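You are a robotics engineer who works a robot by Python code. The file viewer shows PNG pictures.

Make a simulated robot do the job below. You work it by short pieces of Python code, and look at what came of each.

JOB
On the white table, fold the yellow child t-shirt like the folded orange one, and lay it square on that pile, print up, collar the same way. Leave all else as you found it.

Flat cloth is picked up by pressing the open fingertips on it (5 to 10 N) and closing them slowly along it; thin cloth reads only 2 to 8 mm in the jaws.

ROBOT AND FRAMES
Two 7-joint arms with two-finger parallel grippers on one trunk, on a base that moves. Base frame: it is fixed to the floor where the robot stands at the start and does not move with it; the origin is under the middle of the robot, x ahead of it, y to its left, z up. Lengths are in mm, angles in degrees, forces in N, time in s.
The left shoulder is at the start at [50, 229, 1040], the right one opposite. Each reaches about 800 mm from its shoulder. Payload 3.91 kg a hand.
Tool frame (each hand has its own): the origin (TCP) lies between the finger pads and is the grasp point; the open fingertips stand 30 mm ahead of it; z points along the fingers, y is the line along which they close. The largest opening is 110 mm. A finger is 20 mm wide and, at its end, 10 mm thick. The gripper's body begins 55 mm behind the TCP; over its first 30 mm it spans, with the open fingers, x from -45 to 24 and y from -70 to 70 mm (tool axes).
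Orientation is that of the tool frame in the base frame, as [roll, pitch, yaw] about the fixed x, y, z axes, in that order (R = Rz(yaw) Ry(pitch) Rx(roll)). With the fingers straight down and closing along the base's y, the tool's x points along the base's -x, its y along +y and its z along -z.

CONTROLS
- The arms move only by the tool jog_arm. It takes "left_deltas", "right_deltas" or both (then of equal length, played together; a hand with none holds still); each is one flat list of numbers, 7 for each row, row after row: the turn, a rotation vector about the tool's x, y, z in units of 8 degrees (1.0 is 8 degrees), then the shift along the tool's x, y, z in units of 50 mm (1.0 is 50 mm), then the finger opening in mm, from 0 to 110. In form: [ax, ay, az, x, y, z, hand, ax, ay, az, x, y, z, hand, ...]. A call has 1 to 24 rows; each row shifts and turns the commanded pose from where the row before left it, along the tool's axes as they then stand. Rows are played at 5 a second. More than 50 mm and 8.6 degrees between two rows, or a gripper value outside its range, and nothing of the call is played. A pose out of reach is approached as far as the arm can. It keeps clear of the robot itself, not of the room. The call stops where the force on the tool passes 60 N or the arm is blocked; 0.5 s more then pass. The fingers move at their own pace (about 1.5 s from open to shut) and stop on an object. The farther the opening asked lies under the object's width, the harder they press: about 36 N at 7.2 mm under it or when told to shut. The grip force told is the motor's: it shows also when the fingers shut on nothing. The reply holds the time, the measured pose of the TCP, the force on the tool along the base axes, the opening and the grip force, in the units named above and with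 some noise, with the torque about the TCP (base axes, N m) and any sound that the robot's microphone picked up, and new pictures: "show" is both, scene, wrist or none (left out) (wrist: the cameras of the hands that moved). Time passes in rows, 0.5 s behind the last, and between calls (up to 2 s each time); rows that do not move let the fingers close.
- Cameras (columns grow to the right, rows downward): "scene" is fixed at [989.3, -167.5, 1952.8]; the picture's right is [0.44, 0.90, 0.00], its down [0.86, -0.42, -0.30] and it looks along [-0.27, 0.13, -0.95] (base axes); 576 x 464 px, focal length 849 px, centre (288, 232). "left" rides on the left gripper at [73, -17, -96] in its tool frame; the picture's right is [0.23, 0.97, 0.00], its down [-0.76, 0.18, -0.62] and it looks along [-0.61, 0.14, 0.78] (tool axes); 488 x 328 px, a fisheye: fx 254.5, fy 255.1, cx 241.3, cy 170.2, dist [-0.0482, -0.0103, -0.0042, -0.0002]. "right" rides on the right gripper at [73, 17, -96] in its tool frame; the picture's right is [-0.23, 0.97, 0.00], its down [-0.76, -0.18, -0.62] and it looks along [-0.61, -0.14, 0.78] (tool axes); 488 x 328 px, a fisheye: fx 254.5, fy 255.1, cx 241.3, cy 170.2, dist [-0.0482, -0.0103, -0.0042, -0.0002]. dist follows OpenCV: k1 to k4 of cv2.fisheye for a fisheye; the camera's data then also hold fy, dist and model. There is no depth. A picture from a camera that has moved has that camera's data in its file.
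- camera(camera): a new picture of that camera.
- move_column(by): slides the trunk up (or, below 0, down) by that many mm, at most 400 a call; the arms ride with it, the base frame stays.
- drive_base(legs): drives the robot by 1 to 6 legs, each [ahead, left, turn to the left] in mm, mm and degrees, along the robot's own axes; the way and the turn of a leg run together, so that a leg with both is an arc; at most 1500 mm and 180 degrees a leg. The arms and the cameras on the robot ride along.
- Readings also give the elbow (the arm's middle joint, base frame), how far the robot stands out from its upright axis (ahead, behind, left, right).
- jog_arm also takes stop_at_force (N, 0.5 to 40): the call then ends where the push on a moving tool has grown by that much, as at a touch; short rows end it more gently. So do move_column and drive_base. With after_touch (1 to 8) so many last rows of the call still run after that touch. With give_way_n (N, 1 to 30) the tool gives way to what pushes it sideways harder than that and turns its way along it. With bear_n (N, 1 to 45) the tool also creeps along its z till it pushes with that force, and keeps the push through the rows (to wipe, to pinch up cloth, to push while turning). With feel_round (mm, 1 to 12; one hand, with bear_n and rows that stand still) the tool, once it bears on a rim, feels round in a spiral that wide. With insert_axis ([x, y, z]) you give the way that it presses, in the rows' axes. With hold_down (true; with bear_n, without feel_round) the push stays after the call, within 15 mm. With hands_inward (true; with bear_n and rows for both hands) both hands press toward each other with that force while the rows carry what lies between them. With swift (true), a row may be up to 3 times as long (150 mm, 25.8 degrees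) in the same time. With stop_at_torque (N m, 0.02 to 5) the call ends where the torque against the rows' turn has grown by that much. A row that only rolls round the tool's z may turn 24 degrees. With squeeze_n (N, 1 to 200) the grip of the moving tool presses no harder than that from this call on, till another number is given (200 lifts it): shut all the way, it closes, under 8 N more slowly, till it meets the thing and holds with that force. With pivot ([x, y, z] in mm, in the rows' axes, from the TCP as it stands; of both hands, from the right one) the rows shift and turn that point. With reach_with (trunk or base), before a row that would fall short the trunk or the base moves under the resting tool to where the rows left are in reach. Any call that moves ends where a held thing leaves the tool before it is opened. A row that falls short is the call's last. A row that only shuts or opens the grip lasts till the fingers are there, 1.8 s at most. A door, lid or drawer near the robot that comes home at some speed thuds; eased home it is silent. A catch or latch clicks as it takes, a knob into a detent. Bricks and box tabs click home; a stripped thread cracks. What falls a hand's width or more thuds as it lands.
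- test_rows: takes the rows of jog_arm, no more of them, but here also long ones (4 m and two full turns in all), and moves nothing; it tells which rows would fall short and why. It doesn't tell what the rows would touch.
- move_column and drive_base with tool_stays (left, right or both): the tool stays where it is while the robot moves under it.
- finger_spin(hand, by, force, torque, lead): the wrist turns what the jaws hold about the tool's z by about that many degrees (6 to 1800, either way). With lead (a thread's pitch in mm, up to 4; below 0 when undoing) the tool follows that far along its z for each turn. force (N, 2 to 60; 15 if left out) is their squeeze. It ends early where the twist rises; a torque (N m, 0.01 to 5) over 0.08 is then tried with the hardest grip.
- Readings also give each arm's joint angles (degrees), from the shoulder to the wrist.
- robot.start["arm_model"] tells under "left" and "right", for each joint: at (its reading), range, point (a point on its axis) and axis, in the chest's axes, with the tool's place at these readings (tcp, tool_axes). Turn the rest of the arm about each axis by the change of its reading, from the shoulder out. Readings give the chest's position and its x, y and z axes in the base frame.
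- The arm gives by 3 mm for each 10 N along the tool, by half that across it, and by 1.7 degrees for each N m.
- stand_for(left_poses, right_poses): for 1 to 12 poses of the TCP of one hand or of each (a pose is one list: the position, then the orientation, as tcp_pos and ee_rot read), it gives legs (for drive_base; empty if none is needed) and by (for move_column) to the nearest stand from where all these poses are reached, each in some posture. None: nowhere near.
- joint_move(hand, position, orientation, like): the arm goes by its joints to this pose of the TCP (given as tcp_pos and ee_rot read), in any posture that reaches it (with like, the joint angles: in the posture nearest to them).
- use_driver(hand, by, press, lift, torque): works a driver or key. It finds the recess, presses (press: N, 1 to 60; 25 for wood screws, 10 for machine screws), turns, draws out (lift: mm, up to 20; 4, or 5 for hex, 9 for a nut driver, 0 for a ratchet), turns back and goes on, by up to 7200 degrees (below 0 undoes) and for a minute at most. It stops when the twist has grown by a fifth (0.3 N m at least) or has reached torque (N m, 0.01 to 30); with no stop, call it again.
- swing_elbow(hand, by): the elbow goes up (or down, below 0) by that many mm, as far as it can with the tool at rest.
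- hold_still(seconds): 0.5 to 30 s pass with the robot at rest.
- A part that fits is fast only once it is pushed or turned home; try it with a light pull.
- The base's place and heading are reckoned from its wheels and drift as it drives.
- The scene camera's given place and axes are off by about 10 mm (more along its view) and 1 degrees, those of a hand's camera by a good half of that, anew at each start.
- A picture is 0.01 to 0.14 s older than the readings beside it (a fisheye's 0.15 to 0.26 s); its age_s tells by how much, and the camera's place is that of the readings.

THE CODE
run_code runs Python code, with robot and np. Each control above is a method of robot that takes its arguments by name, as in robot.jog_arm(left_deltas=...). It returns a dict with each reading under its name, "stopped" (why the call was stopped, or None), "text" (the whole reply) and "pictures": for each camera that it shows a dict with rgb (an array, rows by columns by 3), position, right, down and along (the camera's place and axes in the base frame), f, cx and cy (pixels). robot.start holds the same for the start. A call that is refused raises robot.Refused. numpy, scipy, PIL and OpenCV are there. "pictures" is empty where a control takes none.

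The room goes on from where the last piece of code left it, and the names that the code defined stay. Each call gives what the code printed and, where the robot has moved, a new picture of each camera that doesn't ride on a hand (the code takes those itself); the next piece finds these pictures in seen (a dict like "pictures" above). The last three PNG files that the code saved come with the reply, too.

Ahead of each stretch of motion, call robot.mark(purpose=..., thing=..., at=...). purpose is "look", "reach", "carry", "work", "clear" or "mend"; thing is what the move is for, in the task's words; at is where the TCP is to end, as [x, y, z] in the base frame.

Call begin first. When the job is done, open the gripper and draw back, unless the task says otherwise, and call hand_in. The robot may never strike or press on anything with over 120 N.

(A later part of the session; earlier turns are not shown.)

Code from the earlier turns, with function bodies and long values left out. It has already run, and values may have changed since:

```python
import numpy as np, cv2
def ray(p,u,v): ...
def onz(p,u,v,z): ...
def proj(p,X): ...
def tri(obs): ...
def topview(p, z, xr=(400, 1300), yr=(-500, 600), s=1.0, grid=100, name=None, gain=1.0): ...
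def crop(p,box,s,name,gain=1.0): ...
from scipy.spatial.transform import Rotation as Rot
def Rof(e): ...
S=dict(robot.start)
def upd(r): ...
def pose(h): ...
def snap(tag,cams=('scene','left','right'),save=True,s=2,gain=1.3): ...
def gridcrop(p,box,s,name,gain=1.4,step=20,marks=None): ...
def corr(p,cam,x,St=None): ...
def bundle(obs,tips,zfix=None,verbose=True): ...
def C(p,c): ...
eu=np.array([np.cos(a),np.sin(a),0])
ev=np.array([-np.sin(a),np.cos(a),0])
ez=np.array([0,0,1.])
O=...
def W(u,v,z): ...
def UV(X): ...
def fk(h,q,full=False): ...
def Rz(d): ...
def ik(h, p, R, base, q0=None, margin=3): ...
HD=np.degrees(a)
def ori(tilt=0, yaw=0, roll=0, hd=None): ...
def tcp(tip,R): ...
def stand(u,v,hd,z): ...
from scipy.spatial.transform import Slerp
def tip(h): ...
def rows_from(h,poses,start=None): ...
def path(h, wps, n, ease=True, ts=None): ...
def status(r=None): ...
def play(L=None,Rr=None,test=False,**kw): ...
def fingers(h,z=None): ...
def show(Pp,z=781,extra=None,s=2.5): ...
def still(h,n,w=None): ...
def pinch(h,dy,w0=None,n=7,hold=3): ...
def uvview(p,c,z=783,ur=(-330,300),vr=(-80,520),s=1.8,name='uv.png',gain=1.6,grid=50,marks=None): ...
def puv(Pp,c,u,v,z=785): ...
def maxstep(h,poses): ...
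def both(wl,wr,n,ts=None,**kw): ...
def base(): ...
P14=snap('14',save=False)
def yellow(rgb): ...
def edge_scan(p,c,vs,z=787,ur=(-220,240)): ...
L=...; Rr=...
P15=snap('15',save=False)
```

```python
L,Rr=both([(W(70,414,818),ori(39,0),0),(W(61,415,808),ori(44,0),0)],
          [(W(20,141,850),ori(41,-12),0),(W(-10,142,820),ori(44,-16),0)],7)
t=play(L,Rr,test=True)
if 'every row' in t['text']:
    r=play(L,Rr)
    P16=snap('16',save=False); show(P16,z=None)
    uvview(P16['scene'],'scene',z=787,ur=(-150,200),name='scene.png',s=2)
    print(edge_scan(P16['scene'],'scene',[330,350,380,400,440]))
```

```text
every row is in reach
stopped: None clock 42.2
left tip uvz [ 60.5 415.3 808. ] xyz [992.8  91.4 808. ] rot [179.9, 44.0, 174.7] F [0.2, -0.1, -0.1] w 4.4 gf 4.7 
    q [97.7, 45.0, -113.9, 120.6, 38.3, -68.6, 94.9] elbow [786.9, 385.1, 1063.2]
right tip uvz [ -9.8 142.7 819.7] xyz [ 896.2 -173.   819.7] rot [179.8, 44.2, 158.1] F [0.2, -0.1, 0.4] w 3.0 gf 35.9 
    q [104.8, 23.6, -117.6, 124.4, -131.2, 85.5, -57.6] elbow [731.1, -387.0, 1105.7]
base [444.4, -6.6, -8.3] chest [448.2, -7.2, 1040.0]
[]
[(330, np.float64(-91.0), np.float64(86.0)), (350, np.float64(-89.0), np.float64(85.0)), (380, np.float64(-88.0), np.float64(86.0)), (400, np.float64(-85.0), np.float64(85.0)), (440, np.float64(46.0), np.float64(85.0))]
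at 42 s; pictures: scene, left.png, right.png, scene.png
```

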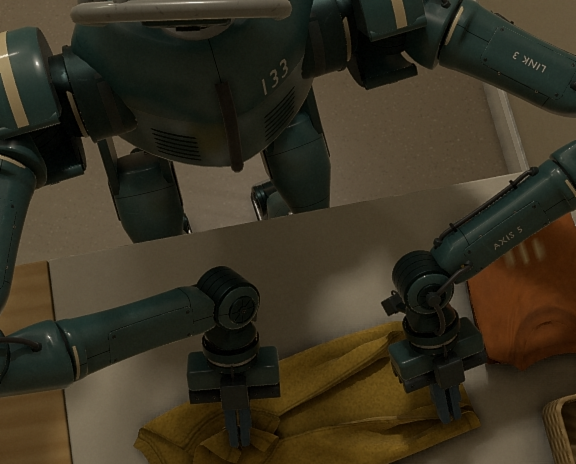

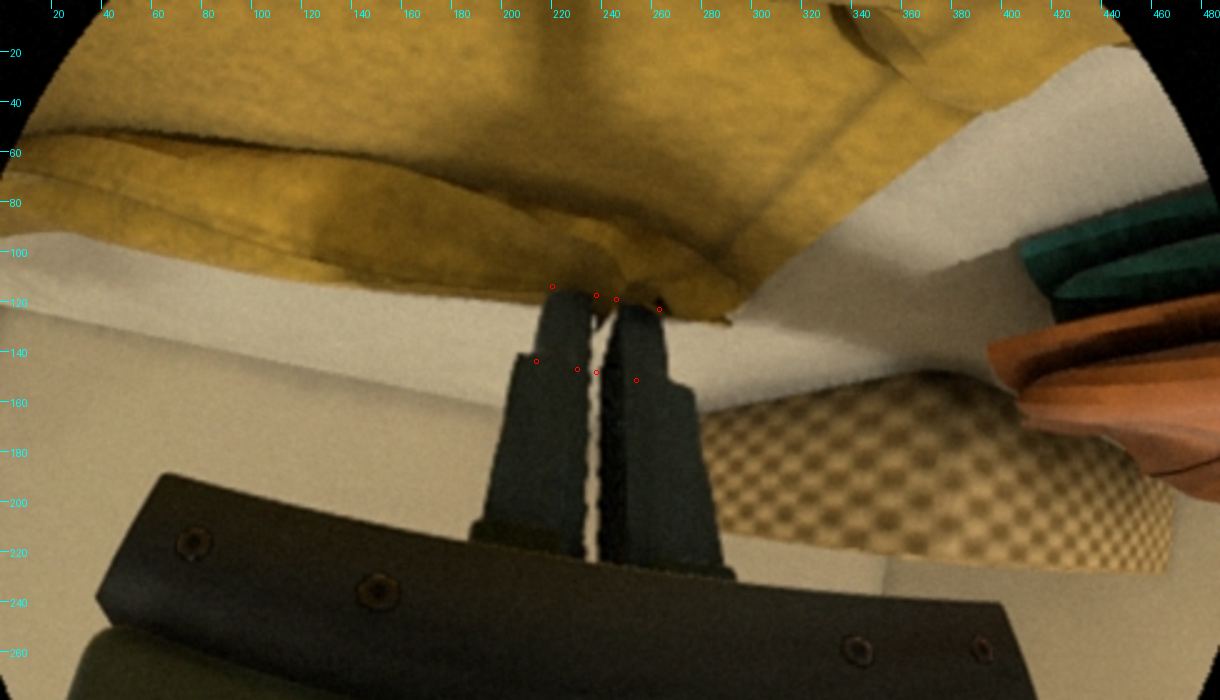

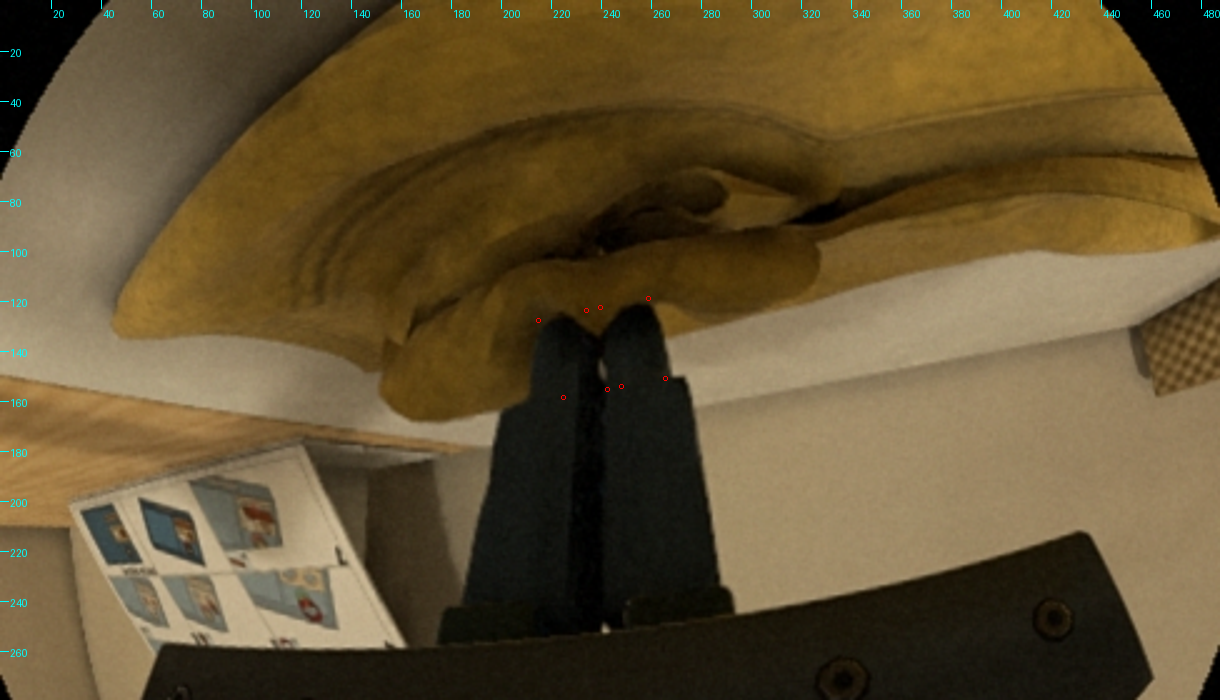

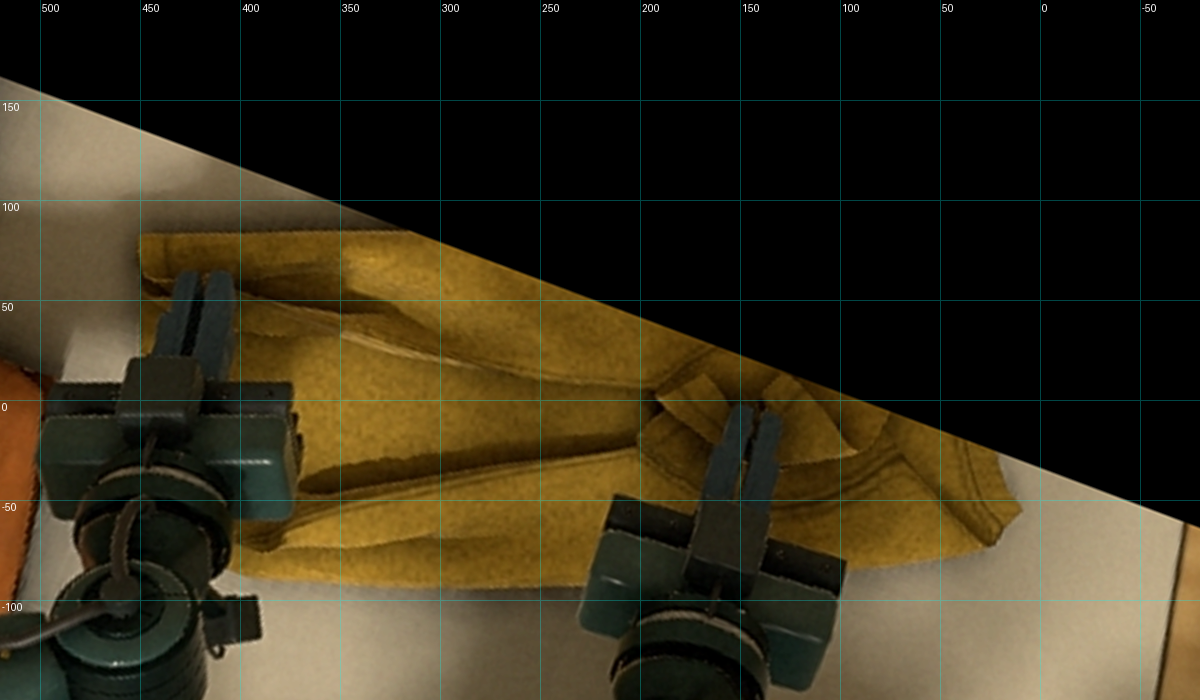

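```python
L=path('left',[(W(57,417,802),ori(44,0),0)],2); Rr=path('right',[(W(-16,143,813),ori(44,-16),0)],2)
for w in (12,24,34,34):
    L.append((L[-1][0],L[-1][1],w)); Rr.append((Rr[-1][0],Rr[-1][1],w))
r=play(L,Rr)
robot.mark(purpose='clear',thing='far flap of the yellow t-shirt',at=[float(x) for x in W(-60,420,960)])
L,Rr=both([(W(52,417,835),ori(38,0),36),(W(0,430,930),ori(0,0),40)],[(W(-20,145,846),ori(38,-12),36),(W(-55,190,940),ori(0,0),40)],8)
r=play(L,Rr)
P17=snap('17',save=False); show(P17,z=None)
uvview(P17['scene'],'scene',z=787,ur=(-150,200),name='scene.png',s=2)
```

```text
stopped: None clock 60.1
left tip uvz [ 57.4 417.2 802. ] xyz [989.9  93.6 802. ] rot [179.9, 43.9, 174.2] F [0.1, 0.1, -0.1] w 34.4 gf 0.1 
    q [97.0, 45.7, -114.3, 121.1, 37.2, -68.1, 94.9] elbow [785.9, 387.9, 1059.9]
right tip uvz [-16.  142.7 812.8] xyz [ 890.1 -172.4  812.8] rot [179.8, 44.1, 158.1] F [0.2, 0.1, 0.5] w 34.0 gf 0.0 
    q [104.0, 23.4, -118.2, 125.2, -132.2, 86.1, -56.3] elbow [733.0, -385.8, 1100.9]
base [444.4, -6.6, -8.3] chest [448.2, -7.2, 1040.0]
[]
stopped: None clock 63.2
left tip uvz [-7.000e-01  4.292e+02  9.301e+02] xyz [933.2 111.2 930.1] rot [179.9, 0.2, 174.4] F [0.4, 0.1, -0.1] w 40.3 gf 0.1 
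    q [112.7, 41.6, -100.6, 98.3, 107.1, -92.3, 57.8] elbow [780.8, 370.1, 1132.0]
right tip uvz [-55.4 190.4 940.7] xyz [ 855.5 -121.1  940.7] rot [180.0, -0.1, 174.5] F [-0.3, -0.1, -0.1] w 40.0 gf 0.1 
    q [113.3, 24.3, -96.4, 99.3, -68.5, 90.0, -108.8] elbow [715.0, -387.2, 1152.9]
base [444.4, -6.6, -8.3] chest [448.2, -7.1, 1040.5]
[]
at 63 s; pictures: scene, left.png, right.png, scene.png
```

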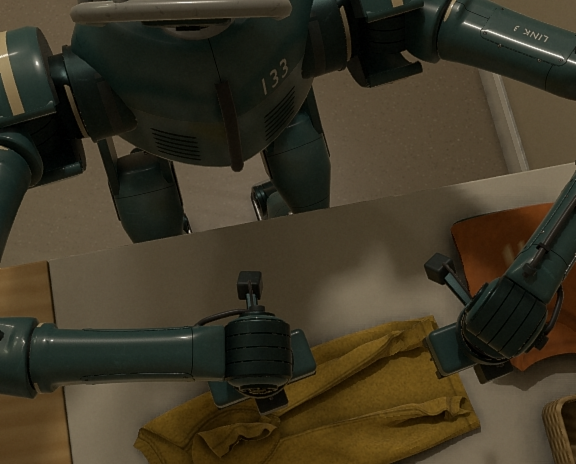

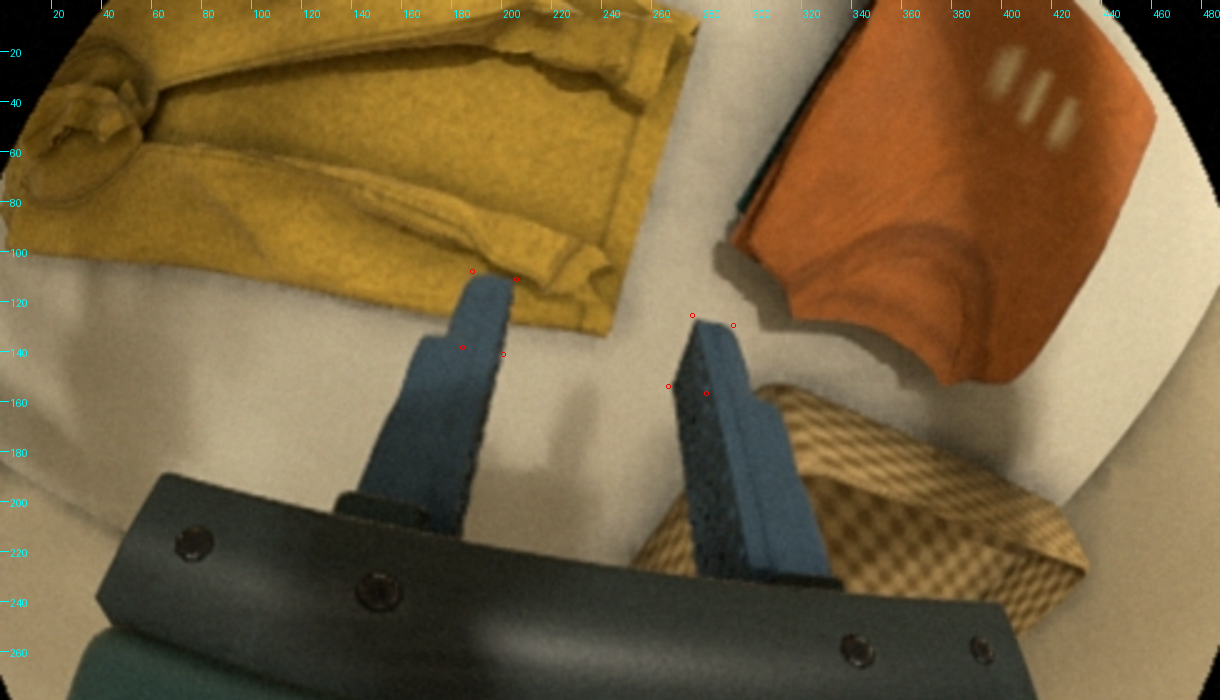

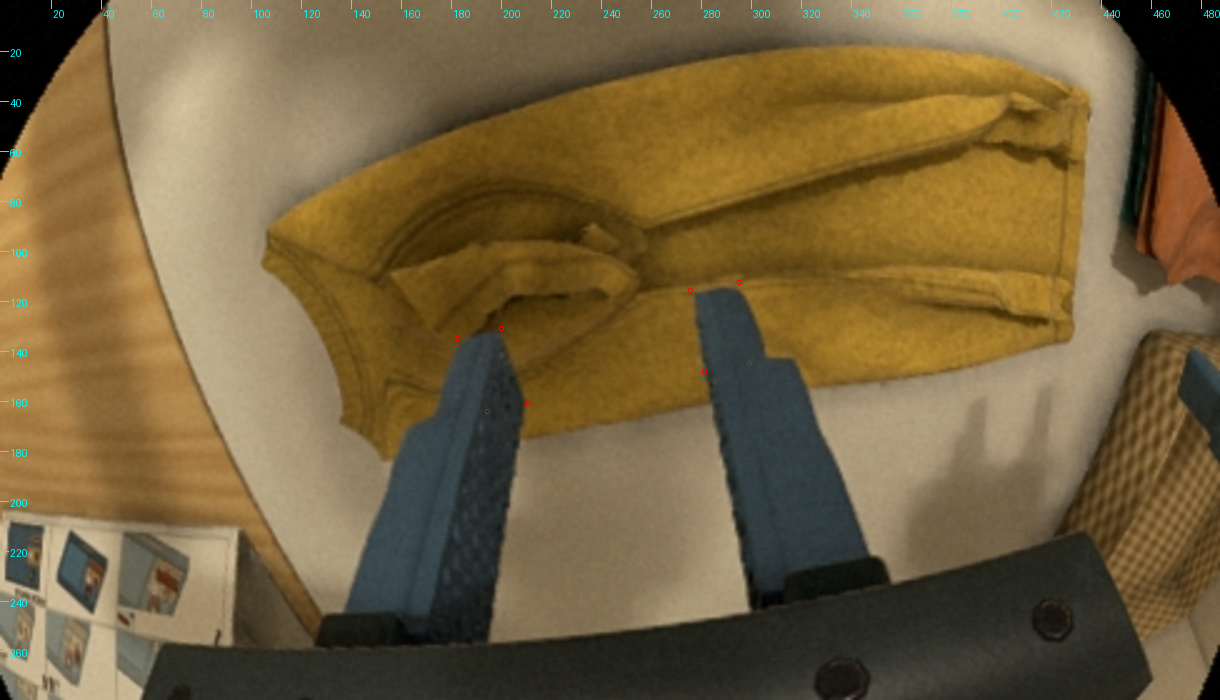

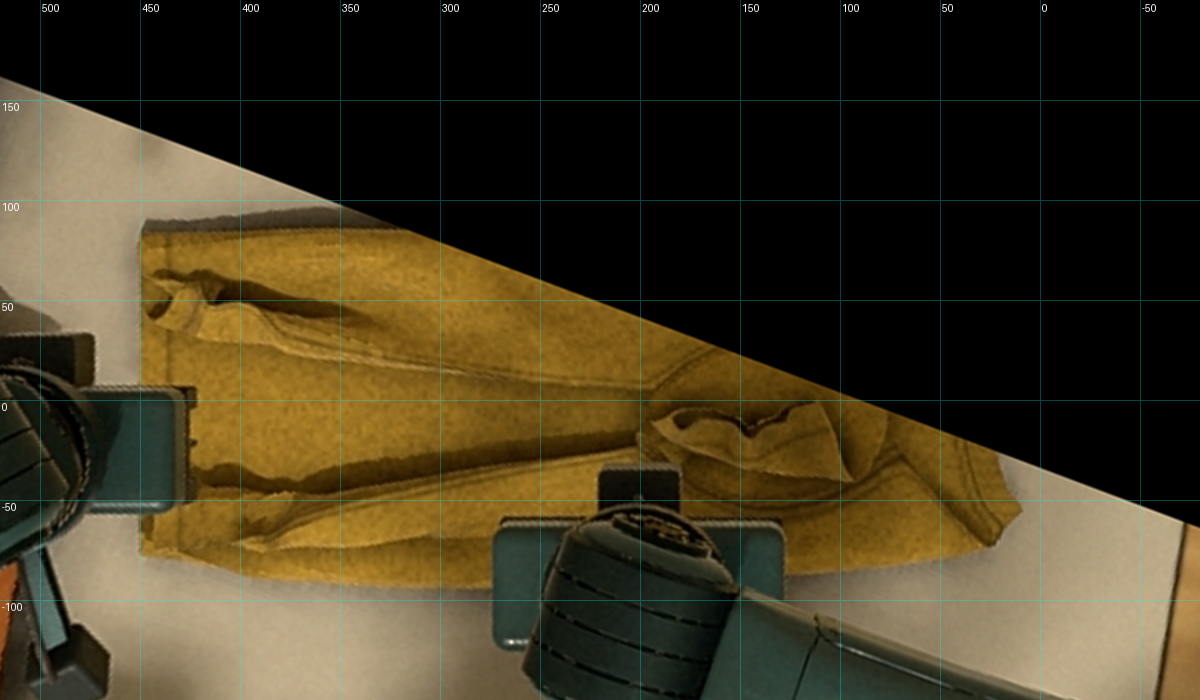

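```python
gridcrop(P17['scene'],(170,390,310,464),8,'a.png',2.0,step=10)
gridcrop(P17['right'],(130,60,290,160),7,'b.png',1.5,step=10)
uvview(P17['right'],'right',z=787,ur=(-130,130),vr=(-30,500),s=2.4,name='right.png',gain=1.4)
for e in edge_scan(P17['right'],'right',[30,40,60,100,150,200,250,300,350,400,440],ur=(-140,140)): print(e)
```

```text
(30, np.float64(-75.0), np.float64(76.0))
(40, np.float64(-77.0), np.float64(67.0))
(60, np.float64(-79.0), np.float64(56.0))
(100, np.float64(-83.0), np.float64(13.0))
(150, np.float64(-88.0), np.float64(80.0))
(200, np.float64(-90.0), np.float64(79.0))
(250, np.float64(-93.0), np.float64(53.0))
(300, np.float64(-93.0), np.float64(81.0))
(350, np.float64(-90.0), np.float64(84.0))
(400, np.float64(-85.0), np.float64(80.0))
(440, np.float64(-78.0), np.float64(77.0))
at 63 s; pictures: a.png, b.png, right.png
```

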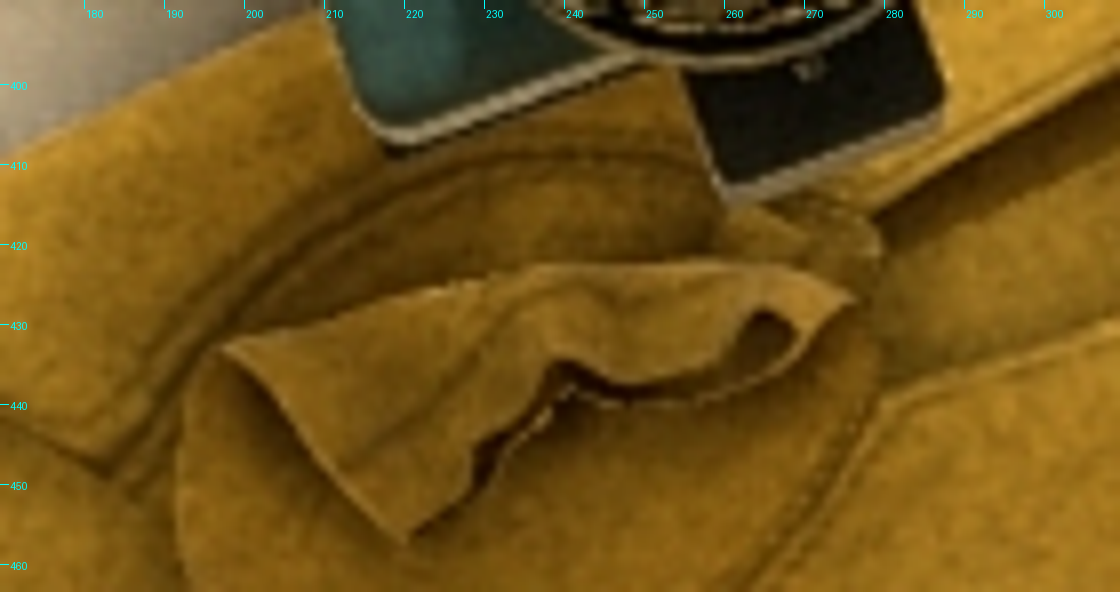

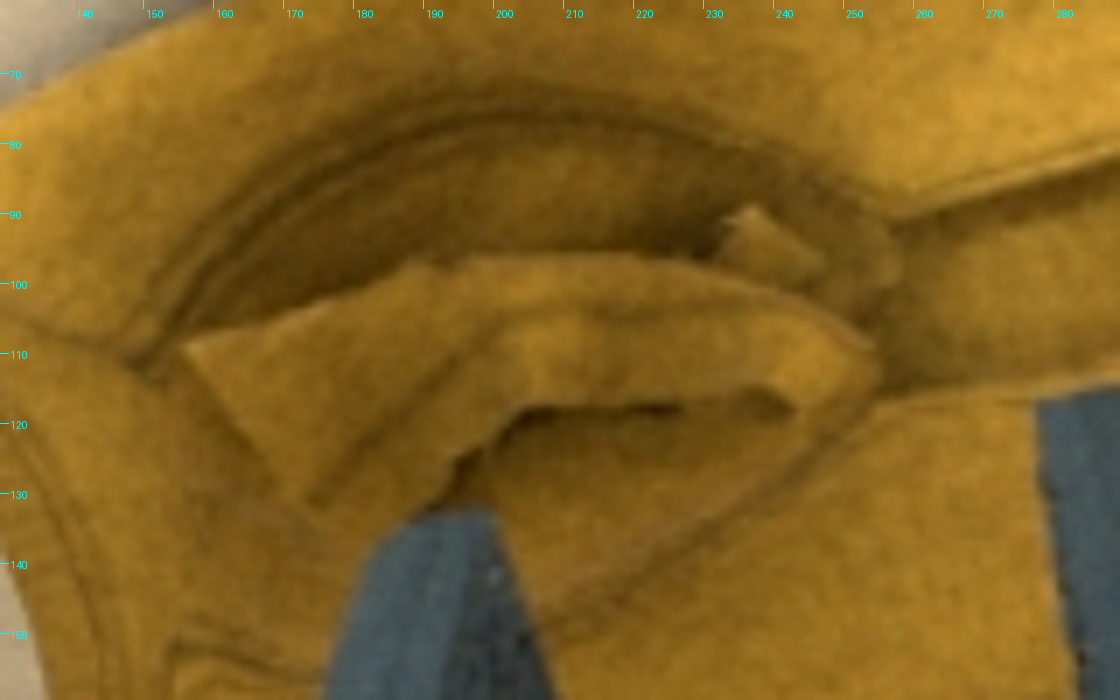

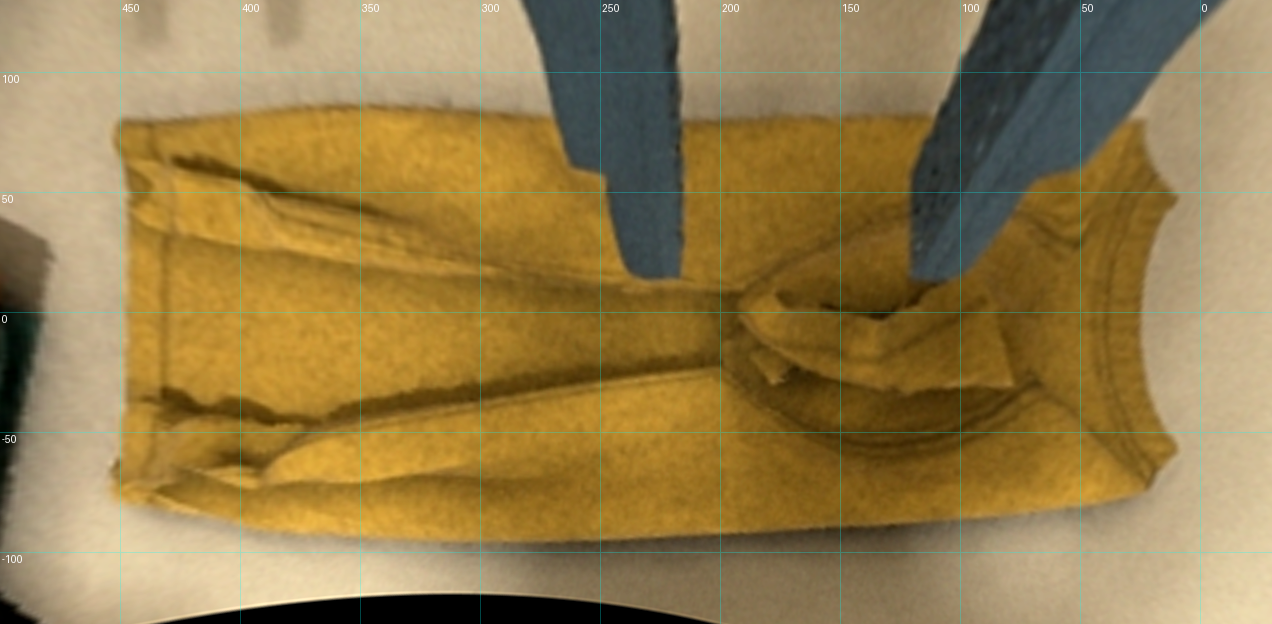

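```python
s_=C(P17['scene'],'scene'); r_=C(P17['right'],'right'); l_=C(P17['left'],'left')
for a_,b_ in [((197,433),(156,109)),((276,427),(254,109.5)),((240,434.5),(203.5,118)),((279.5,440),(255,117)),((133,444.5),(104.5,105))]:
    X,e=tri([(s_,*a_),(r_,*b_)]); print(UV(X).round(1),e)
np.set_printoptions(suppress=True,linewidth=160)
# simple collision model: spheres/boxes in the tool frame + arm capsules
def hand_pts(p,R,w=40):
    pts=[]
    for x in(-40,-10,19):
        for y in(-62,-31,0,31,62):
            for z in(-60,-80): pts.append((x,y,z,8))
    for z in(-100,-125,-150): pts.append((0,0,z,42))
    pts.append((0,0,-190,52))
    for s in(-1,1):
        for z in(22,0,-25,-50): pts.append((0,s*(w/2+8),z,12))
    return pts
def body(h,p,R,elbow,w=40):
    pts=hand_pts(p,R,w); sy=-17 if h=='left' else 17
    pts+=[(80,sy,-104,24),(55,sy*.7,-108,12),(-42,0,-95,20)]
    A=np.array(pts,float); X=p+A[:,:3]@R.T; rad=A[:,3]
    wr=p-190*R[:,2]
    fa=np.array([wr+(elbow-wr)*s for s in np.linspace(0.15,1,7)])
    return np.r_[X,fa],np.r_[rad,[40]*6+[55]]
def gap(bl,br):
    D=np.linalg.norm(bl[0][:,None]-br[0][None],axis=2)-bl[1][:,None]-br[1][None]
    return D.min()
def evalseq(seq,b,q0=None,verbose=True):
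    q={h:(np.array(S[h+'_joint angles']) if q0 is None else q0[h]) for h in('left','right')}; worst=0; mg=1e9
    for i,st in enumerate(seq):
        bd={}; s=''
        bb=st.get('base',b)
        for h in('left','right'):
            T,R=st[h]; p=tcp(T,R); q[h],e,el=ik(h,p,R,bb,q[h]); bd[h]=body(h,p,R,el); worst=max(worst,e)
            s+=f" {h[0]} err{e:.0f} q{q[h].round().astype(int)} low{(bd[h][0][:,2]-bd[h][1])[[k for k in range(len(bd[h][1])) if not 34<=k<42]].min():.0f}"
            if h=='left': s+=f" t{el[0]*.257+el[1]*.966:.0f}"
        g=gap(bd['left'],bd['right']); mg=min(mg,g)
        if verbose: print(i,s,'gap',round(g))
    return worst,mg,q
def oriY(tilt,roll,yaw=0,flip=False,hd=None):
    # forward tilt about the closing axis, then roll about the heading; flip = camera on the far side
    R=ori(tilt,yaw,roll,hd); return R@np.diag([-1,-1,1]) if flip else R
b0=base()
for name,ft,nt in [('left far',10,40),('left far',0,35)]:
    print(name,ft,nt)
    seq=[dict(left=(W(58,v,z),oriY(ft,ro)),right=(W(-58,v,z),oriY(nt,ro))) for v,z,ro in[(425,790,0),(330,890,0),(235,970,0),(150,900,0),(70,815,0)]]
    evalseq(seq,b0)
```

```text
[-39.   93.7 815.7] [2.1, 2.1]
[ -9.4 193.3 806.1] [0.5, 0.5]
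[-17.2 143.8 820.9] [3.3, 3.3]
[  6.9 191.9 791.7] [0.7, 0.7]
[-56.8   8.9 784.1] [0.6, 0.6]
left far 10 40
0  l err0 q[  99   40 -108   96   87  -72   60] low867 t552 r err0 q[  93  -20 -107   89 -125   86  -67] low817 gap 17
1  l err0 q[ 107   25 -101   89   96  -82   65] low967 t487 r err0 q[ 104   -1  -96  111 -117   92  -70] low917 gap 17
2  l err0 q[112   8 -96  70 103 -90  65] low1047 t395 r err0 q[ 111   19  -88  124 -107   95  -79] low997 gap 17
3  l err0 q[105  -7 -99  57  99 -85  67] low977 t316 r err0 q[ 104   37  -97  137 -121   88  -81] low927 gap 17
4  l err15 q[ 89 -20 -90  43  80 -82  66] low892 t250 r err0 q[  95   55 -110  141 -142   77  -87] low842 gap 17
left far 0 35
0  l err0 q[  97   35 -107   86   97  -78   51] low872 t535 r err0 q[  97  -20 -108   87 -117   81  -69] low830 gap 32
1  l err0 q[ 105   21 -101   78  105  -88   57] low972 t469 r err0 q[ 108    0  -98  109 -109   86  -72] low930 gap 32
2  l err0 q[111   3 -96  57 110 -97  57] low1052 t372 r err0 q[ 116   20  -91  120 -100   89  -81] low1010 gap 32
3  l err0 q[103 -13 -99  41 107 -92  56] low982 t287 r err0 q[ 110   37 -100  134 -113   83  -83] low940 gap 32
4  l err29 q[ 89 -20 -90  37  89 -84  60] low897 t250 r err0 q[ 101   54 -112  138 -132   74  -89] low855 gap 32
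at 63 s; pictures: none, as the robot has not moved
```

```python
print('chest uv',UV(S['chest position']))
en=np.array([np.cos(np.radians(-14.8)),np.sin(np.radians(-14.8)),0]); et=np.array([-en[1],en[0],0])
def bt(dt,dn=0,hd=-8.3,z=1040):
    p=np.array([448.2,-7.1,0])+et*dt+en*dn; return (p[0],p[1],hd,z)
for dt in(0,60,130):
    print('stand +',dt)
    seq=[dict(right=(W(58,v,z),oriY(ft,0)),left=(W(-58,v,z),oriY(ft+32,0))) for v,z,ft in[(423,790,5),(420,880,5),(330,970,0),(230,900,0),(150,815,0),(75,815,0)]]
    evalseq(seq,bt(dt))
```

```text
chest uv [-471.89178982  264.12554343 1040.5       ]
stand + 0
0  l err0 q[  99   50 -119  141   39  -78  104] low825 t591 r err24 q[  86  -20  -90   43  -98   81 -119] low870 gap 24
1  l err7 q[ 114   51 -110  141   62  -80   96] low915 t592 r err23 q[  97  -20  -90   43  -88   86 -120] low960 gap 24
2  l err0 q[122  33 -97 127  86 -86  97] low1017 t517 r err0 q[ 106  -15  -85   36  -81  103 -130] low1052 gap 25
3  l err0 q[ 115   11 -102  117   78  -83  110] low947 t413 r err0 q[  98    8  -88   66  -84   96 -125] low982 gap 25
4  l err0 q[ 105   -6 -109  102   70  -79  115] low862 t323 r err0 q[  91   21  -92   76  -89   89 -128] low897 gap 25
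5  l err0 q[ 102  -19 -107   84   73  -80  110] low862 t255 r err0 q[  91   32  -92   80  -89   89 -134] low897 gap 25
stand + 60
0  l err0 q[ 100   34 -118  138   43  -83  115] low825 t590 r err0 q[  94  -14 -105   50  -81   78 -119] low870 gap 24
1  l err0 q[ 112   37 -107  140   63  -85  109] low915 t598 r err0 q[ 103  -14 -100   50  -77   86 -120] low960 gap 24
2  l err0 q[120  20 -93 121  86 -89 103] low1017 t520 r err0 q[ 110    0  -95   56  -70   97 -126] low1052 gap 25
3  l err0 q[113   0 -99 107  79 -85 111] low947 t415 r err0 q[ 105   18  -99   76  -75   90 -127] low982 gap 25
4  l err0 q[ 103  -17 -107   90   72  -80  113] low862 t327 r err0 q[  98   30 -104   83  -82   82 -132] low897 gap 25
5  l err38 q[ 89 -20 -97  78  59 -88 105] low862 t309 r err0 q[  99   39 -105   84  -82   82 -140] low897 gap 25
stand + 130
0  l err0 q[ 101   17 -116  131   50  -85  125] low825 t577 r err0 q[  96    0 -106   70  -83   76 -114] low870 gap 24
1  l err0 q[ 112   20 -105  132   67  -87  117] low915 t592 r err0 q[ 104    1 -100   70  -78   84 -116] low960 gap 24
2  l err0 q[119   7 -92 111  87 -91 106] low1017 t520 r err0 q[ 112   13  -96   70  -70   96 -125] low1052 gap 25
3  l err0 q[112 -13 -98  94  80 -86 110] low947 t416 r err0 q[ 107   30 -100   84  -76   90 -130] low982 gap 25
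4  l err34 q[ 88 -20 -97  81  59 -90 107] low862 t379 r err0 q[  99   40 -105   87  -82   82 -138] low897 gap 25
5  l err101 q[ 87 -20 -97  75  59 -83 107] low862 t379 r err0 q[ 100   48 -106   85  -83   82 -148] low897 gap 25
at 63 s; pictures: none, as the robot has not moved
```

```python
PH=-14.0; ep=np.array([np.cos(np.radians(PH)),np.sin(np.radians(PH)),0]); eq=np.array([-ep[1],ep[0],0]); Pn=np.array([783.,304,0])
def pair(c,hd,roll,tl,tr,sep=116):
    # c: midpoint of the tips; hd: heading of the line from the left (near) to the right (far) hand
    e=Rz(hd)@np.array([1.,0,0])
    return dict(left=(c-e*sep/2,ori(tl,0,roll,hd)),right=(c+e*sep/2,ori(tr,0,roll,hd)))
def seq4(vc,tl,tr,r0=-25,r1=55):
    return [pair(W(-4,vc,790),HD,r0,tl,tr),pair(W(-4,vc-60,900),HD,r0/2,tl,tr),pair(W(-4,vc-90,1000),HD,0,tl,tr),
      pair(W(-4,350,1060),HD-30,0,tl,tr),pair(W(0,480,1060),HD-65,10,tl,tr),pair(Pn+ep*225+ez*1040,PH-90,20,tl,tr),pair(Pn+ep*120+ez*940,PH-90,40,tl,tr),pair(Pn+ep*10+ez*835,PH-90,r1,tl,tr)]
for b in[bt(130,0,-8.3,1140),bt(180,0,-14.8,1140)]:
    for tl,tr in[(32,0),(16,-16)]:
        print(np.round(b),tl,tr); evalseq(seq4(295,tl,tr),b)
```

```text
[ 481.  119.   -8. 1140.] 32 0
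0  l err0 q[  78   10 -115  113   25  -68  135] low816 t541 r err0 q[  88   -1 -120   64  -90   85 -118] low837 gap 25
1  l err0 q[  92   -6 -102  104   54  -82  122] low943 t457 r err0 q[ 102   21 -112   83  -84   84 -123] low966 gap 25
2  l err0 q[104 -17 -92  88  73 -94 107] low1047 t397 r err0 q[ 110   33 -105   86  -73   88 -133] low1082 gap 25
3  l err0 q[106  28 -82 125  80 -84  72] low1107 t630 r err0 q[ 115   16 -102   76  -65   91  -95] low1142 gap 25
4  l err0 q[ 99  65 -78 128  96 -72   0] low1103 t759 r err0 q[ 120    5 -104   80  -66   78  -47] low1130 gap 25
5  l err0 q[ 90  68 -77  97 114 -74 -73] low1073 t765 r err0 q[ 122  -17 -111   64  -69   76   -9] low1095 gap 25
6  l err0 q[ 73  98 -86 129 109 -33 -92] low943 t777 r err0 q[ 102  -20 -103   94 -115   93   31] low961 gap 25
7  l err0 q[  98  120 -144  131  141  -17 -168] low814 t728 r err44 q[  61  -20 -110  102 -161  112   32] low828 gap 25
[ 481.  119.   -8. 1140.] 16 -16
0  l err0 q[  82   14 -112  108   48  -51  118] low829 t564 r err0 q[  82   -9 -118   36  -79   96 -135] low824 gap 31
1  l err0 q[  97   -3 -102   97   76  -68  109] low958 t474 r err0 q[  97   14 -110   63  -73   97 -135] low952 gap 31
2  l err0 q[108 -15 -94  78  93 -86  96] low1073 t403 r err0 q[ 105   24 -103   66  -65  102 -142] low1067 gap 31
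3  l err0 q[111  23 -87 112  98 -86  63] low1133 t605 r err0 q[ 110   14 -100   62  -55   98 -103] low1127 gap 31
4  l err0 q[107  53 -84 121  98 -87   6] low1121 t728 r err0 q[ 116   13 -103   81  -57   70  -55] low1116 gap 31
5  l err0 q[ 99  65 -83 103 100 -78 -59] low1087 t758 r err0 q[ 125   -6 -114   79  -68   55   -7] low1082 gap 31
6  l err0 q[ 83  96 -93 139  69 -42 -50] low954 t779 r err0 q[ 128  -20 -118  108 -112   56   50] low950 gap 31
7  l err3 q[  86  114 -144  141  -47  -14   18] low823 t744 r err20 q[  69  -20 -116  109 -161  107   39] low820 gap 31
[ 494.  167.  -15. 1140.] 32 0
0  l err0 q[  79    6 -116  110   27  -71  142] low816 t530 r err0 q[  89   -1 -120   64  -92   84 -122] low837 gap 25
1  l err0 q[  93   -9 -102   99   57  -83  126] low943 t452 r err0 q[ 101   19 -112   81  -84   84 -130] low966 gap 25
2  l err0 q[104 -19 -93  81  74 -95 108] low1047 t396 r err0 q[ 108   30 -104   81  -74   88 -141] low1082 gap 25
3  l err0 q[107  24 -83 125  79 -87  81] low1107 t627 r err0 q[ 115   14 -102   75  -66   92 -101] low1142 gap 25
4  l err0 q[102  66 -79 134  92 -73  13] low1103 t792 r err0 q[ 120    6 -103   82  -66   78  -52] low1130 gap 25
5  l err0 q[ 92  76 -79 108 112 -70 -63] low1073 t813 r err0 q[ 123  -15 -110   70  -69   73  -11] low1095 gap 25
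6  l err0 q[ 77 105 -93 139  93 -29 -74] low943 t822 r err0 q[ 112  -20 -107  102 -109   82   35] low961 gap 25
7  l err0 q[  60  108 -129  139   75   21 -102] low814 t816 r err36 q[  64  -20 -115  108 -161  112   34] low828 gap 25
[ 494.  167.  -15. 1140.] 16 -16
0  l err0 q[  83   11 -113  107   46  -54  127] low829 t561 r err0 q[  82  -11 -119   35  -82   96 -140] low824 gap 31
1  l err0 q[  97   -5 -103   94   77  -70  113] low958 t473 r err0 q[  97   10 -111   59  -74   97 -142] low952 gap 31
2  l err0 q[108 -18 -95  72  94 -88  98] low1073 t405 r err0 q[ 104   20 -104   59  -66  103 -150] low1067 gap 9
3  l err0 q[112  21 -87 111  98 -87  71] low1133 t610 r err0 q[ 109   11 -100   59  -56  101 -110] low1127 gap 31
4  l err0 q[109  53 -84 126  97 -88  17] low1121 t754 r err0 q[ 115   13 -101   81  -56   72  -61] low1116 gap 31
5  l err0 q[100  70 -84 112  98 -78 -48] low1087 t802 r err0 q[ 125   -4 -112   83  -68   54  -11] low1082 gap 31
6  l err28 q[  93   98 -102  141   71  -45  -48] low954 t827 r err0 q[ 134  -20 -120  114 -116   49   54] low950 gap 31
7  l err25 q[  66  101 -144  141  104   41 -135] low823 t824 r err14 q[  72  -20 -120  116 -161  107   42] low820 gap 31
at 63 s; pictures: none, as the robot has not moved
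```

```python
import itertools,time
def dense(seq,k=2):
    out=[seq[0]]
    for a_,b_ in zip(seq[:-1],seq[1:]):
        for s in np.linspace(0,1,k+1)[1:]:
            out.append({h:(a_[h][0]*(1-s)+b_[h][0]*s,Slerp([0,1],Rot.from_matrix([a_[h][1],b_[h][1]]))(s).as_matrix()) for h in('left','right')})
    return out
def score(seq,b,q0=None):
    q={h:(np.array(S[h+'_joint angles']) if q0 is None else q0[h]) for h in('left','right')}; errs=[]; mg=1e9; tm=0; cm=1e9
    Rb=Rz(b[2]); cpos=np.array([b[0],b[1],0])
    for st in seq:
        bd={}; e2=0
        for h in('left','right'):
            T,R=st[h]; p=tcp(T,R); q[h],e,el=ik(h,p,R,b,q[h]); bd[h]=body(h,p,R,el); e2=max(e2,e)
            X=(bd[h][0]-cpos)@Rb; d=(np.hypot(X[:,0]/170,X[:,1]/190)-1)*170-bd[h][1]; cm=min(cm,d.min())
        errs.append(round(e2)); mg=min(mg,gap(bd['left'],bd['right'])); tm=max(tm,(bd['left'][0]@et+bd['left'][1]).max())
    return errs,round(mg),round(tm),round(cm)
t0=time.time(); res=[]
for dt,dn,hd,z in itertools.product((60,130),(-10,-80),(-8,10,25),(1080,1220)):
    b=bt(dt,dn,hd,z)
    sc_=score(seq4(295,24,-8,-25,45),b); print(dt,dn,hd,z,sc_)
print(time.time()-t0)
```

```text
60 -10 -8 1080 ([0, 0, 0, 0, 0, 16, 14, 48], 27, 758, 6)
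60 -10 -8 1220 ([21, 0, 0, 0, 0, 7, 11, 46], 27, 763, 2)
60 -10 10 1080 ([0, 0, 5, 0, 0, 0, 0, 3], 27, 761, 28)
60 -10 10 1220 ([0, 0, 8, 0, 0, 0, 0, 0], 27, 753, 28)
60 -10 25 1080 ([0, 13, 65, 0, 0, 0, 0, 0], 27, 733, 34)
60 -10 25 1220 ([0, 8, 82, 0, 0, 0, 0, 0], 27, 722, 34)
60 -80 -8 1080 ([37, 1, 0, 21, 0, 33, 2, 24], -27, 767, 48)
60 -80 -8 1220 ([58, 7, 0, 0, 0, 23, 3, 27], -1, 766, 42)
60 -80 10 1080 ([0, 0, 31, 0, 0, 0, 0, 0], 27, 753, 69)
60 -80 10 1220 ([8, 0, 33, 0, 0, 0, 0, 0], 27, 735, 69)
60 -80 25 1080 ([0, 55, 97, 0, 0, 37, 0, 0], 27, 727, 72)
60 -80 25 1220 ([0, 59, 112, 0, 0, 25, 0, 0], 27, 706, 74)
130 -10 -8 1080 ([0, 0, 0, 0, 0, 0, 0, 16], 27, 833, -34)
130 -10 -8 1220 ([0, 0, 0, 0, 0, 0, 0, 6], 27, 836, -34)
130 -10 10 1080 ([0, 4, 65, 0, 0, 0, 0, 0], 27, 828, -28)
130 -10 10 1220 ([0, 0, 71, 0, 0, 0, 0, 0], 27, 814, -28)
130 -10 25 1080 ([0, 77, 112, 0, 0, 0, 0, 0], 27, 801, -24)
130 -10 25 1220 ([0, 75, 138, 0, 0, 0, 0, 0], 27, 787, -24)
130 -80 -8 1080 ([6, 0, 0, 0, 0, 0, 0, 0], -16, 836, 15)
130 -80 -8 1220 ([38, 0, 0, 0, 0, 0, 0, 0], 9, 833, 15)
130 -80 10 1080 ([0, 27, 79, 0, 0, 0, 0, 0], 27, 828, 21)
130 -80 10 1220 ([0, 32, 87, 0, 0, 0, 0, 0], 27, 813, 21)
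130 -80 25 1080 ([14, 93, 160, 0, 0, 19, 0, 0], 23, 797, 24)
130 -80 25 1220 ([32, 121, 178, 0, 0, 6, 0, 0], 27, 771, 24)
2.9350740909576416
at 63 s; pictures: none, as the robot has not moved
```

```python
robot.mark(purpose='work',thing='smooth the doubled-back sleeve of the yellow t-shirt',at=[float(x) for x in W(-70,150,835)])
L,Rr=both([(W(50,420,880),ori(3,0),40),(W(68,417,835),ori(4,0),40)],[(W(20,160,870),ori(0,0),28),(W(30,150,806),ori(0,0),26)],8)
r=play(L,Rr)
P18=snap('18',save=False); show(P18,z=None)
```

```text
stopped: None clock 65.3
left tip uvz [ 68.  417.3 834.2] xyz [1000.5   92.7  834.2] rot [-179.8, 3.8, 174.6] F [0.0, 0.4, 0.1] w 40.3 gf 0.0 
    q [101.9, 34.9, -105.2, 86.6, 97.3, -79.9, 52.7] elbow [810.1, 336.0, 1089.7]
right tip uvz [ 30.3 149.1 804.8] xyz [ 936.8 -170.5  804.8] rot [180.0, -0.2, 174.4] F [0.0, 0.3, 0.3] w 25.5 gf 0.0 
    q [98.4, 23.9, -105.0, 84.8, -81.0, 79.3, -123.4] elbow [736.0, -388.0, 1077.9]
base [444.4, -6.6, -8.3] chest [448.1, -7.2, 1040.2]
[]
at 65 s; pictures: scene, left.png, right.png, scene.png
```

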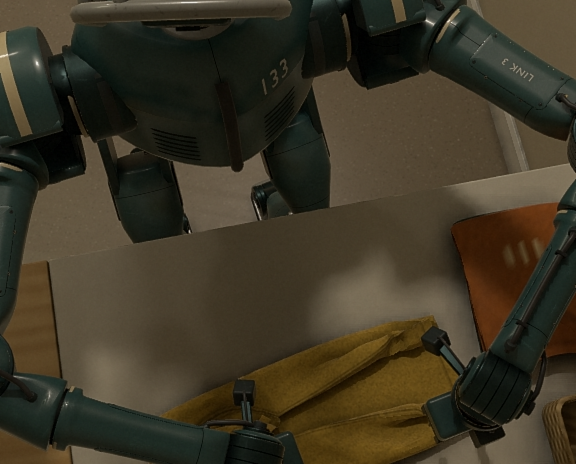

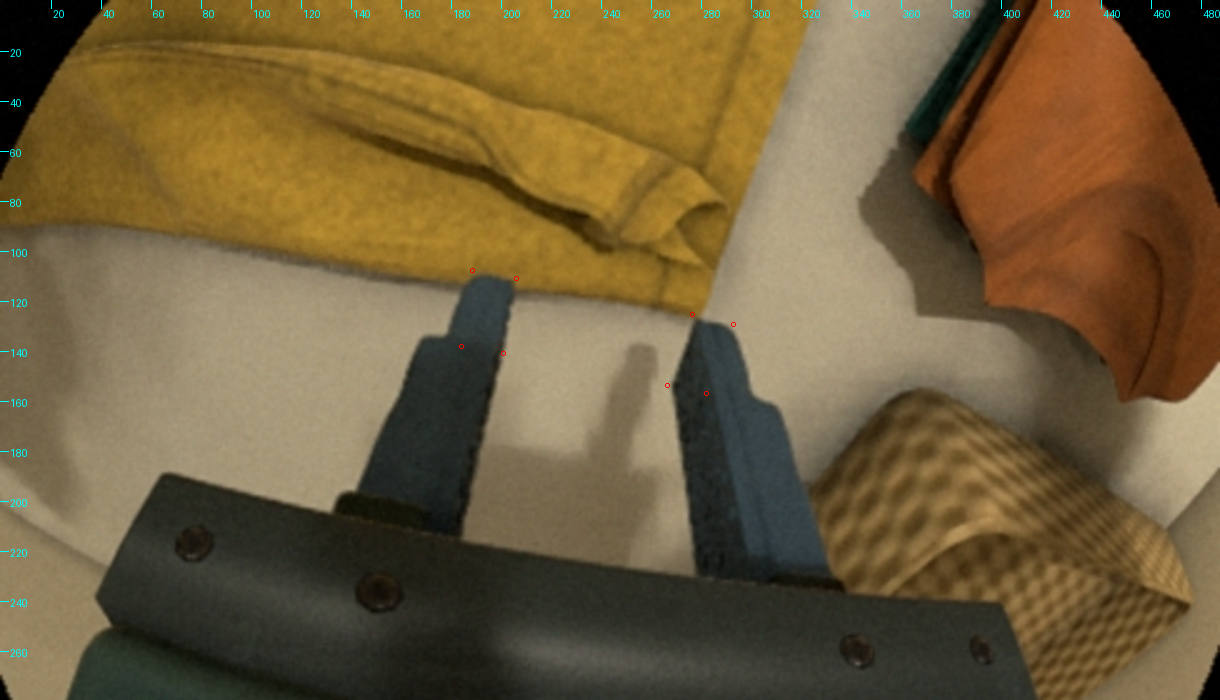

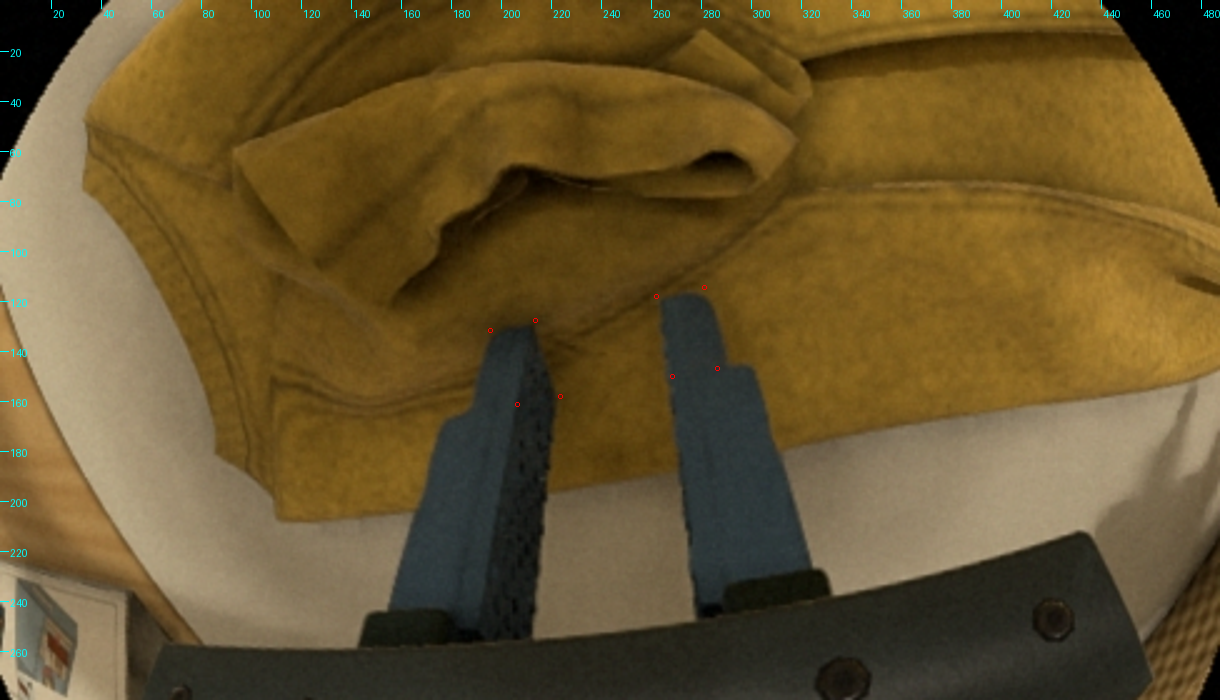

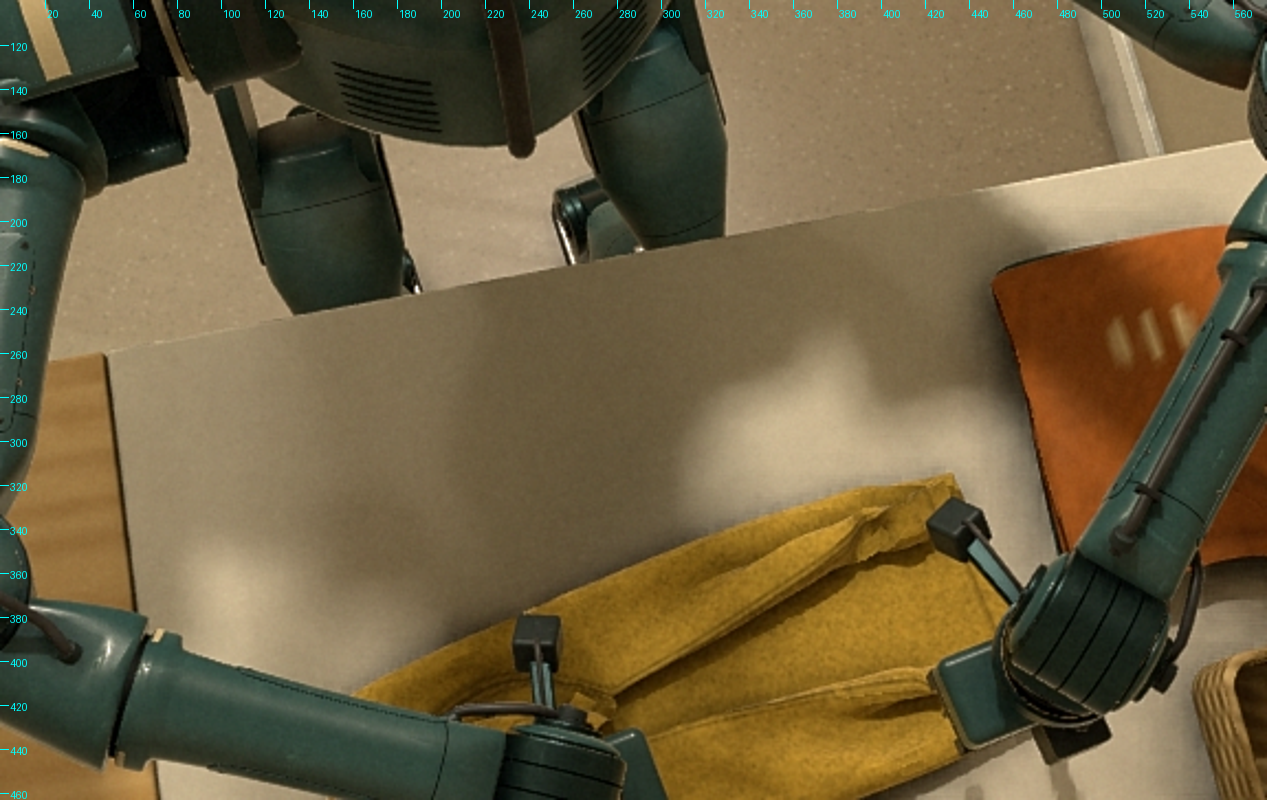

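```python
r2=C(P18['right'],'right')
for a_,b_ in [((220,457),(154,122)),((229,446),(175,89)),((240,434.5),(207,66)),((259,440),(282,78)),((264,428),(287,60)),((276,427),(317,54)),((197,433),(92,59)),((279.5,440),(317,76))]:
    X,e=tri([(s_,*a_),(r2,*b_)]); print(UV(X).round(1),e)
print(UV(tri([(r_,153,151),(r2,108,149)])[0]).round(1))
```

```text
[  2.  113.8 820.7] [0.5, 0.5]
[ -8.  128.  815.3] [0.7, 0.7]
[-16.  146.2 821.9] [0.6, 0.6]
[ -1.8 170.8 815.3] [3.6, 3.6]
[-12.2 177.8 821.8] [0.8, 0.8]
[ -9.2 193.6 806.7] [0.2, 0.2]
[-37.3  95.5 819.9] [0.2, 0.2]
[  6.6 193.6 795.1] [1.2, 1.2]
[ 32.2  42.6 774.1]
at 65 s; pictures: none, as the robot has not moved
```

```python
Rv=ori(0,0)
Rr=path('right',[(W(10,144,807),Rv,33),(W(-8,143,809),Rv,33),(W(-26,143,816),Rv,33),(W(-46,143,814),Rv,33),(W(-66,143,807),Rv,33),(W(-86,146,812),Rv,33)],13)
r=play(None,Rr)
L,Rr=both(None,[(W(-92,190,870),ori(8,0),40),(W(-70,260,890),ori(15,0),40)],6)
r=play(None,Rr)
P19=snap('19',save=False); show(P19,z=None)
gridcrop(P19['scene'],(120,360,320,464),6,'left.png',2.0,step=10)
```

```text
stopped: None clock 68.3
left tip uvz [ 67.9 417.4 834.1] xyz [1000.4   92.8  834.1] rot [-179.8, 3.8, 174.6] F [0.0, 0.2, 0.1] w 40.3 gf 0.0 
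    q [102.0, 34.9, -105.2, 86.6, 97.4, -80.0, 52.7] elbow [809.9, 336.1, 1089.0]
right tip uvz [-86.  146.7 812.6] xyz [ 820.9 -161.6  812.6] rot [-180.0, 0.1, 174.4] F [0.0, 0.2, -0.1] w 33.7 gf 0.1 
    q [103.2, 33.6, -106.4, 114.5, -83.6, 77.4, -103.9] elbow [704.1, -432.0, 1096.0]
base [444.4, -6.6, -8.3] chest [448.0, -7.0, 1039.3]
[]
stopped: None clock 70.0
left tip uvz [ 67.9 417.2 834.2] xyz [1000.4   92.6  834.2] rot [-179.8, 3.8, 174.6] F [-0.3, 0.2, 0.3] w 40.3 gf 0.0 
    q [102.0, 34.9, -105.2, 86.6, 97.4, -80.0, 52.7] elbow [809.9, 336.1, 1089.0]
right tip uvz [-69.6 259.5 890.1] xyz [848.2 -50.9 890.1] rot [-179.8, 14.9, 174.2] F [-0.1, -0.2, -0.1] w 40.3 gf 0.0 
    q [112.0, 14.1, -99.7, 109.2, -86.1, 79.8, -88.0] elbow [739.1, -337.0, 1151.0]
base [444.4, -6.6, -8.3] chest [448.0, -7.1, 1039.2]
[]
at 70 s; pictures: scene, right.png, scene.png, left.png
```

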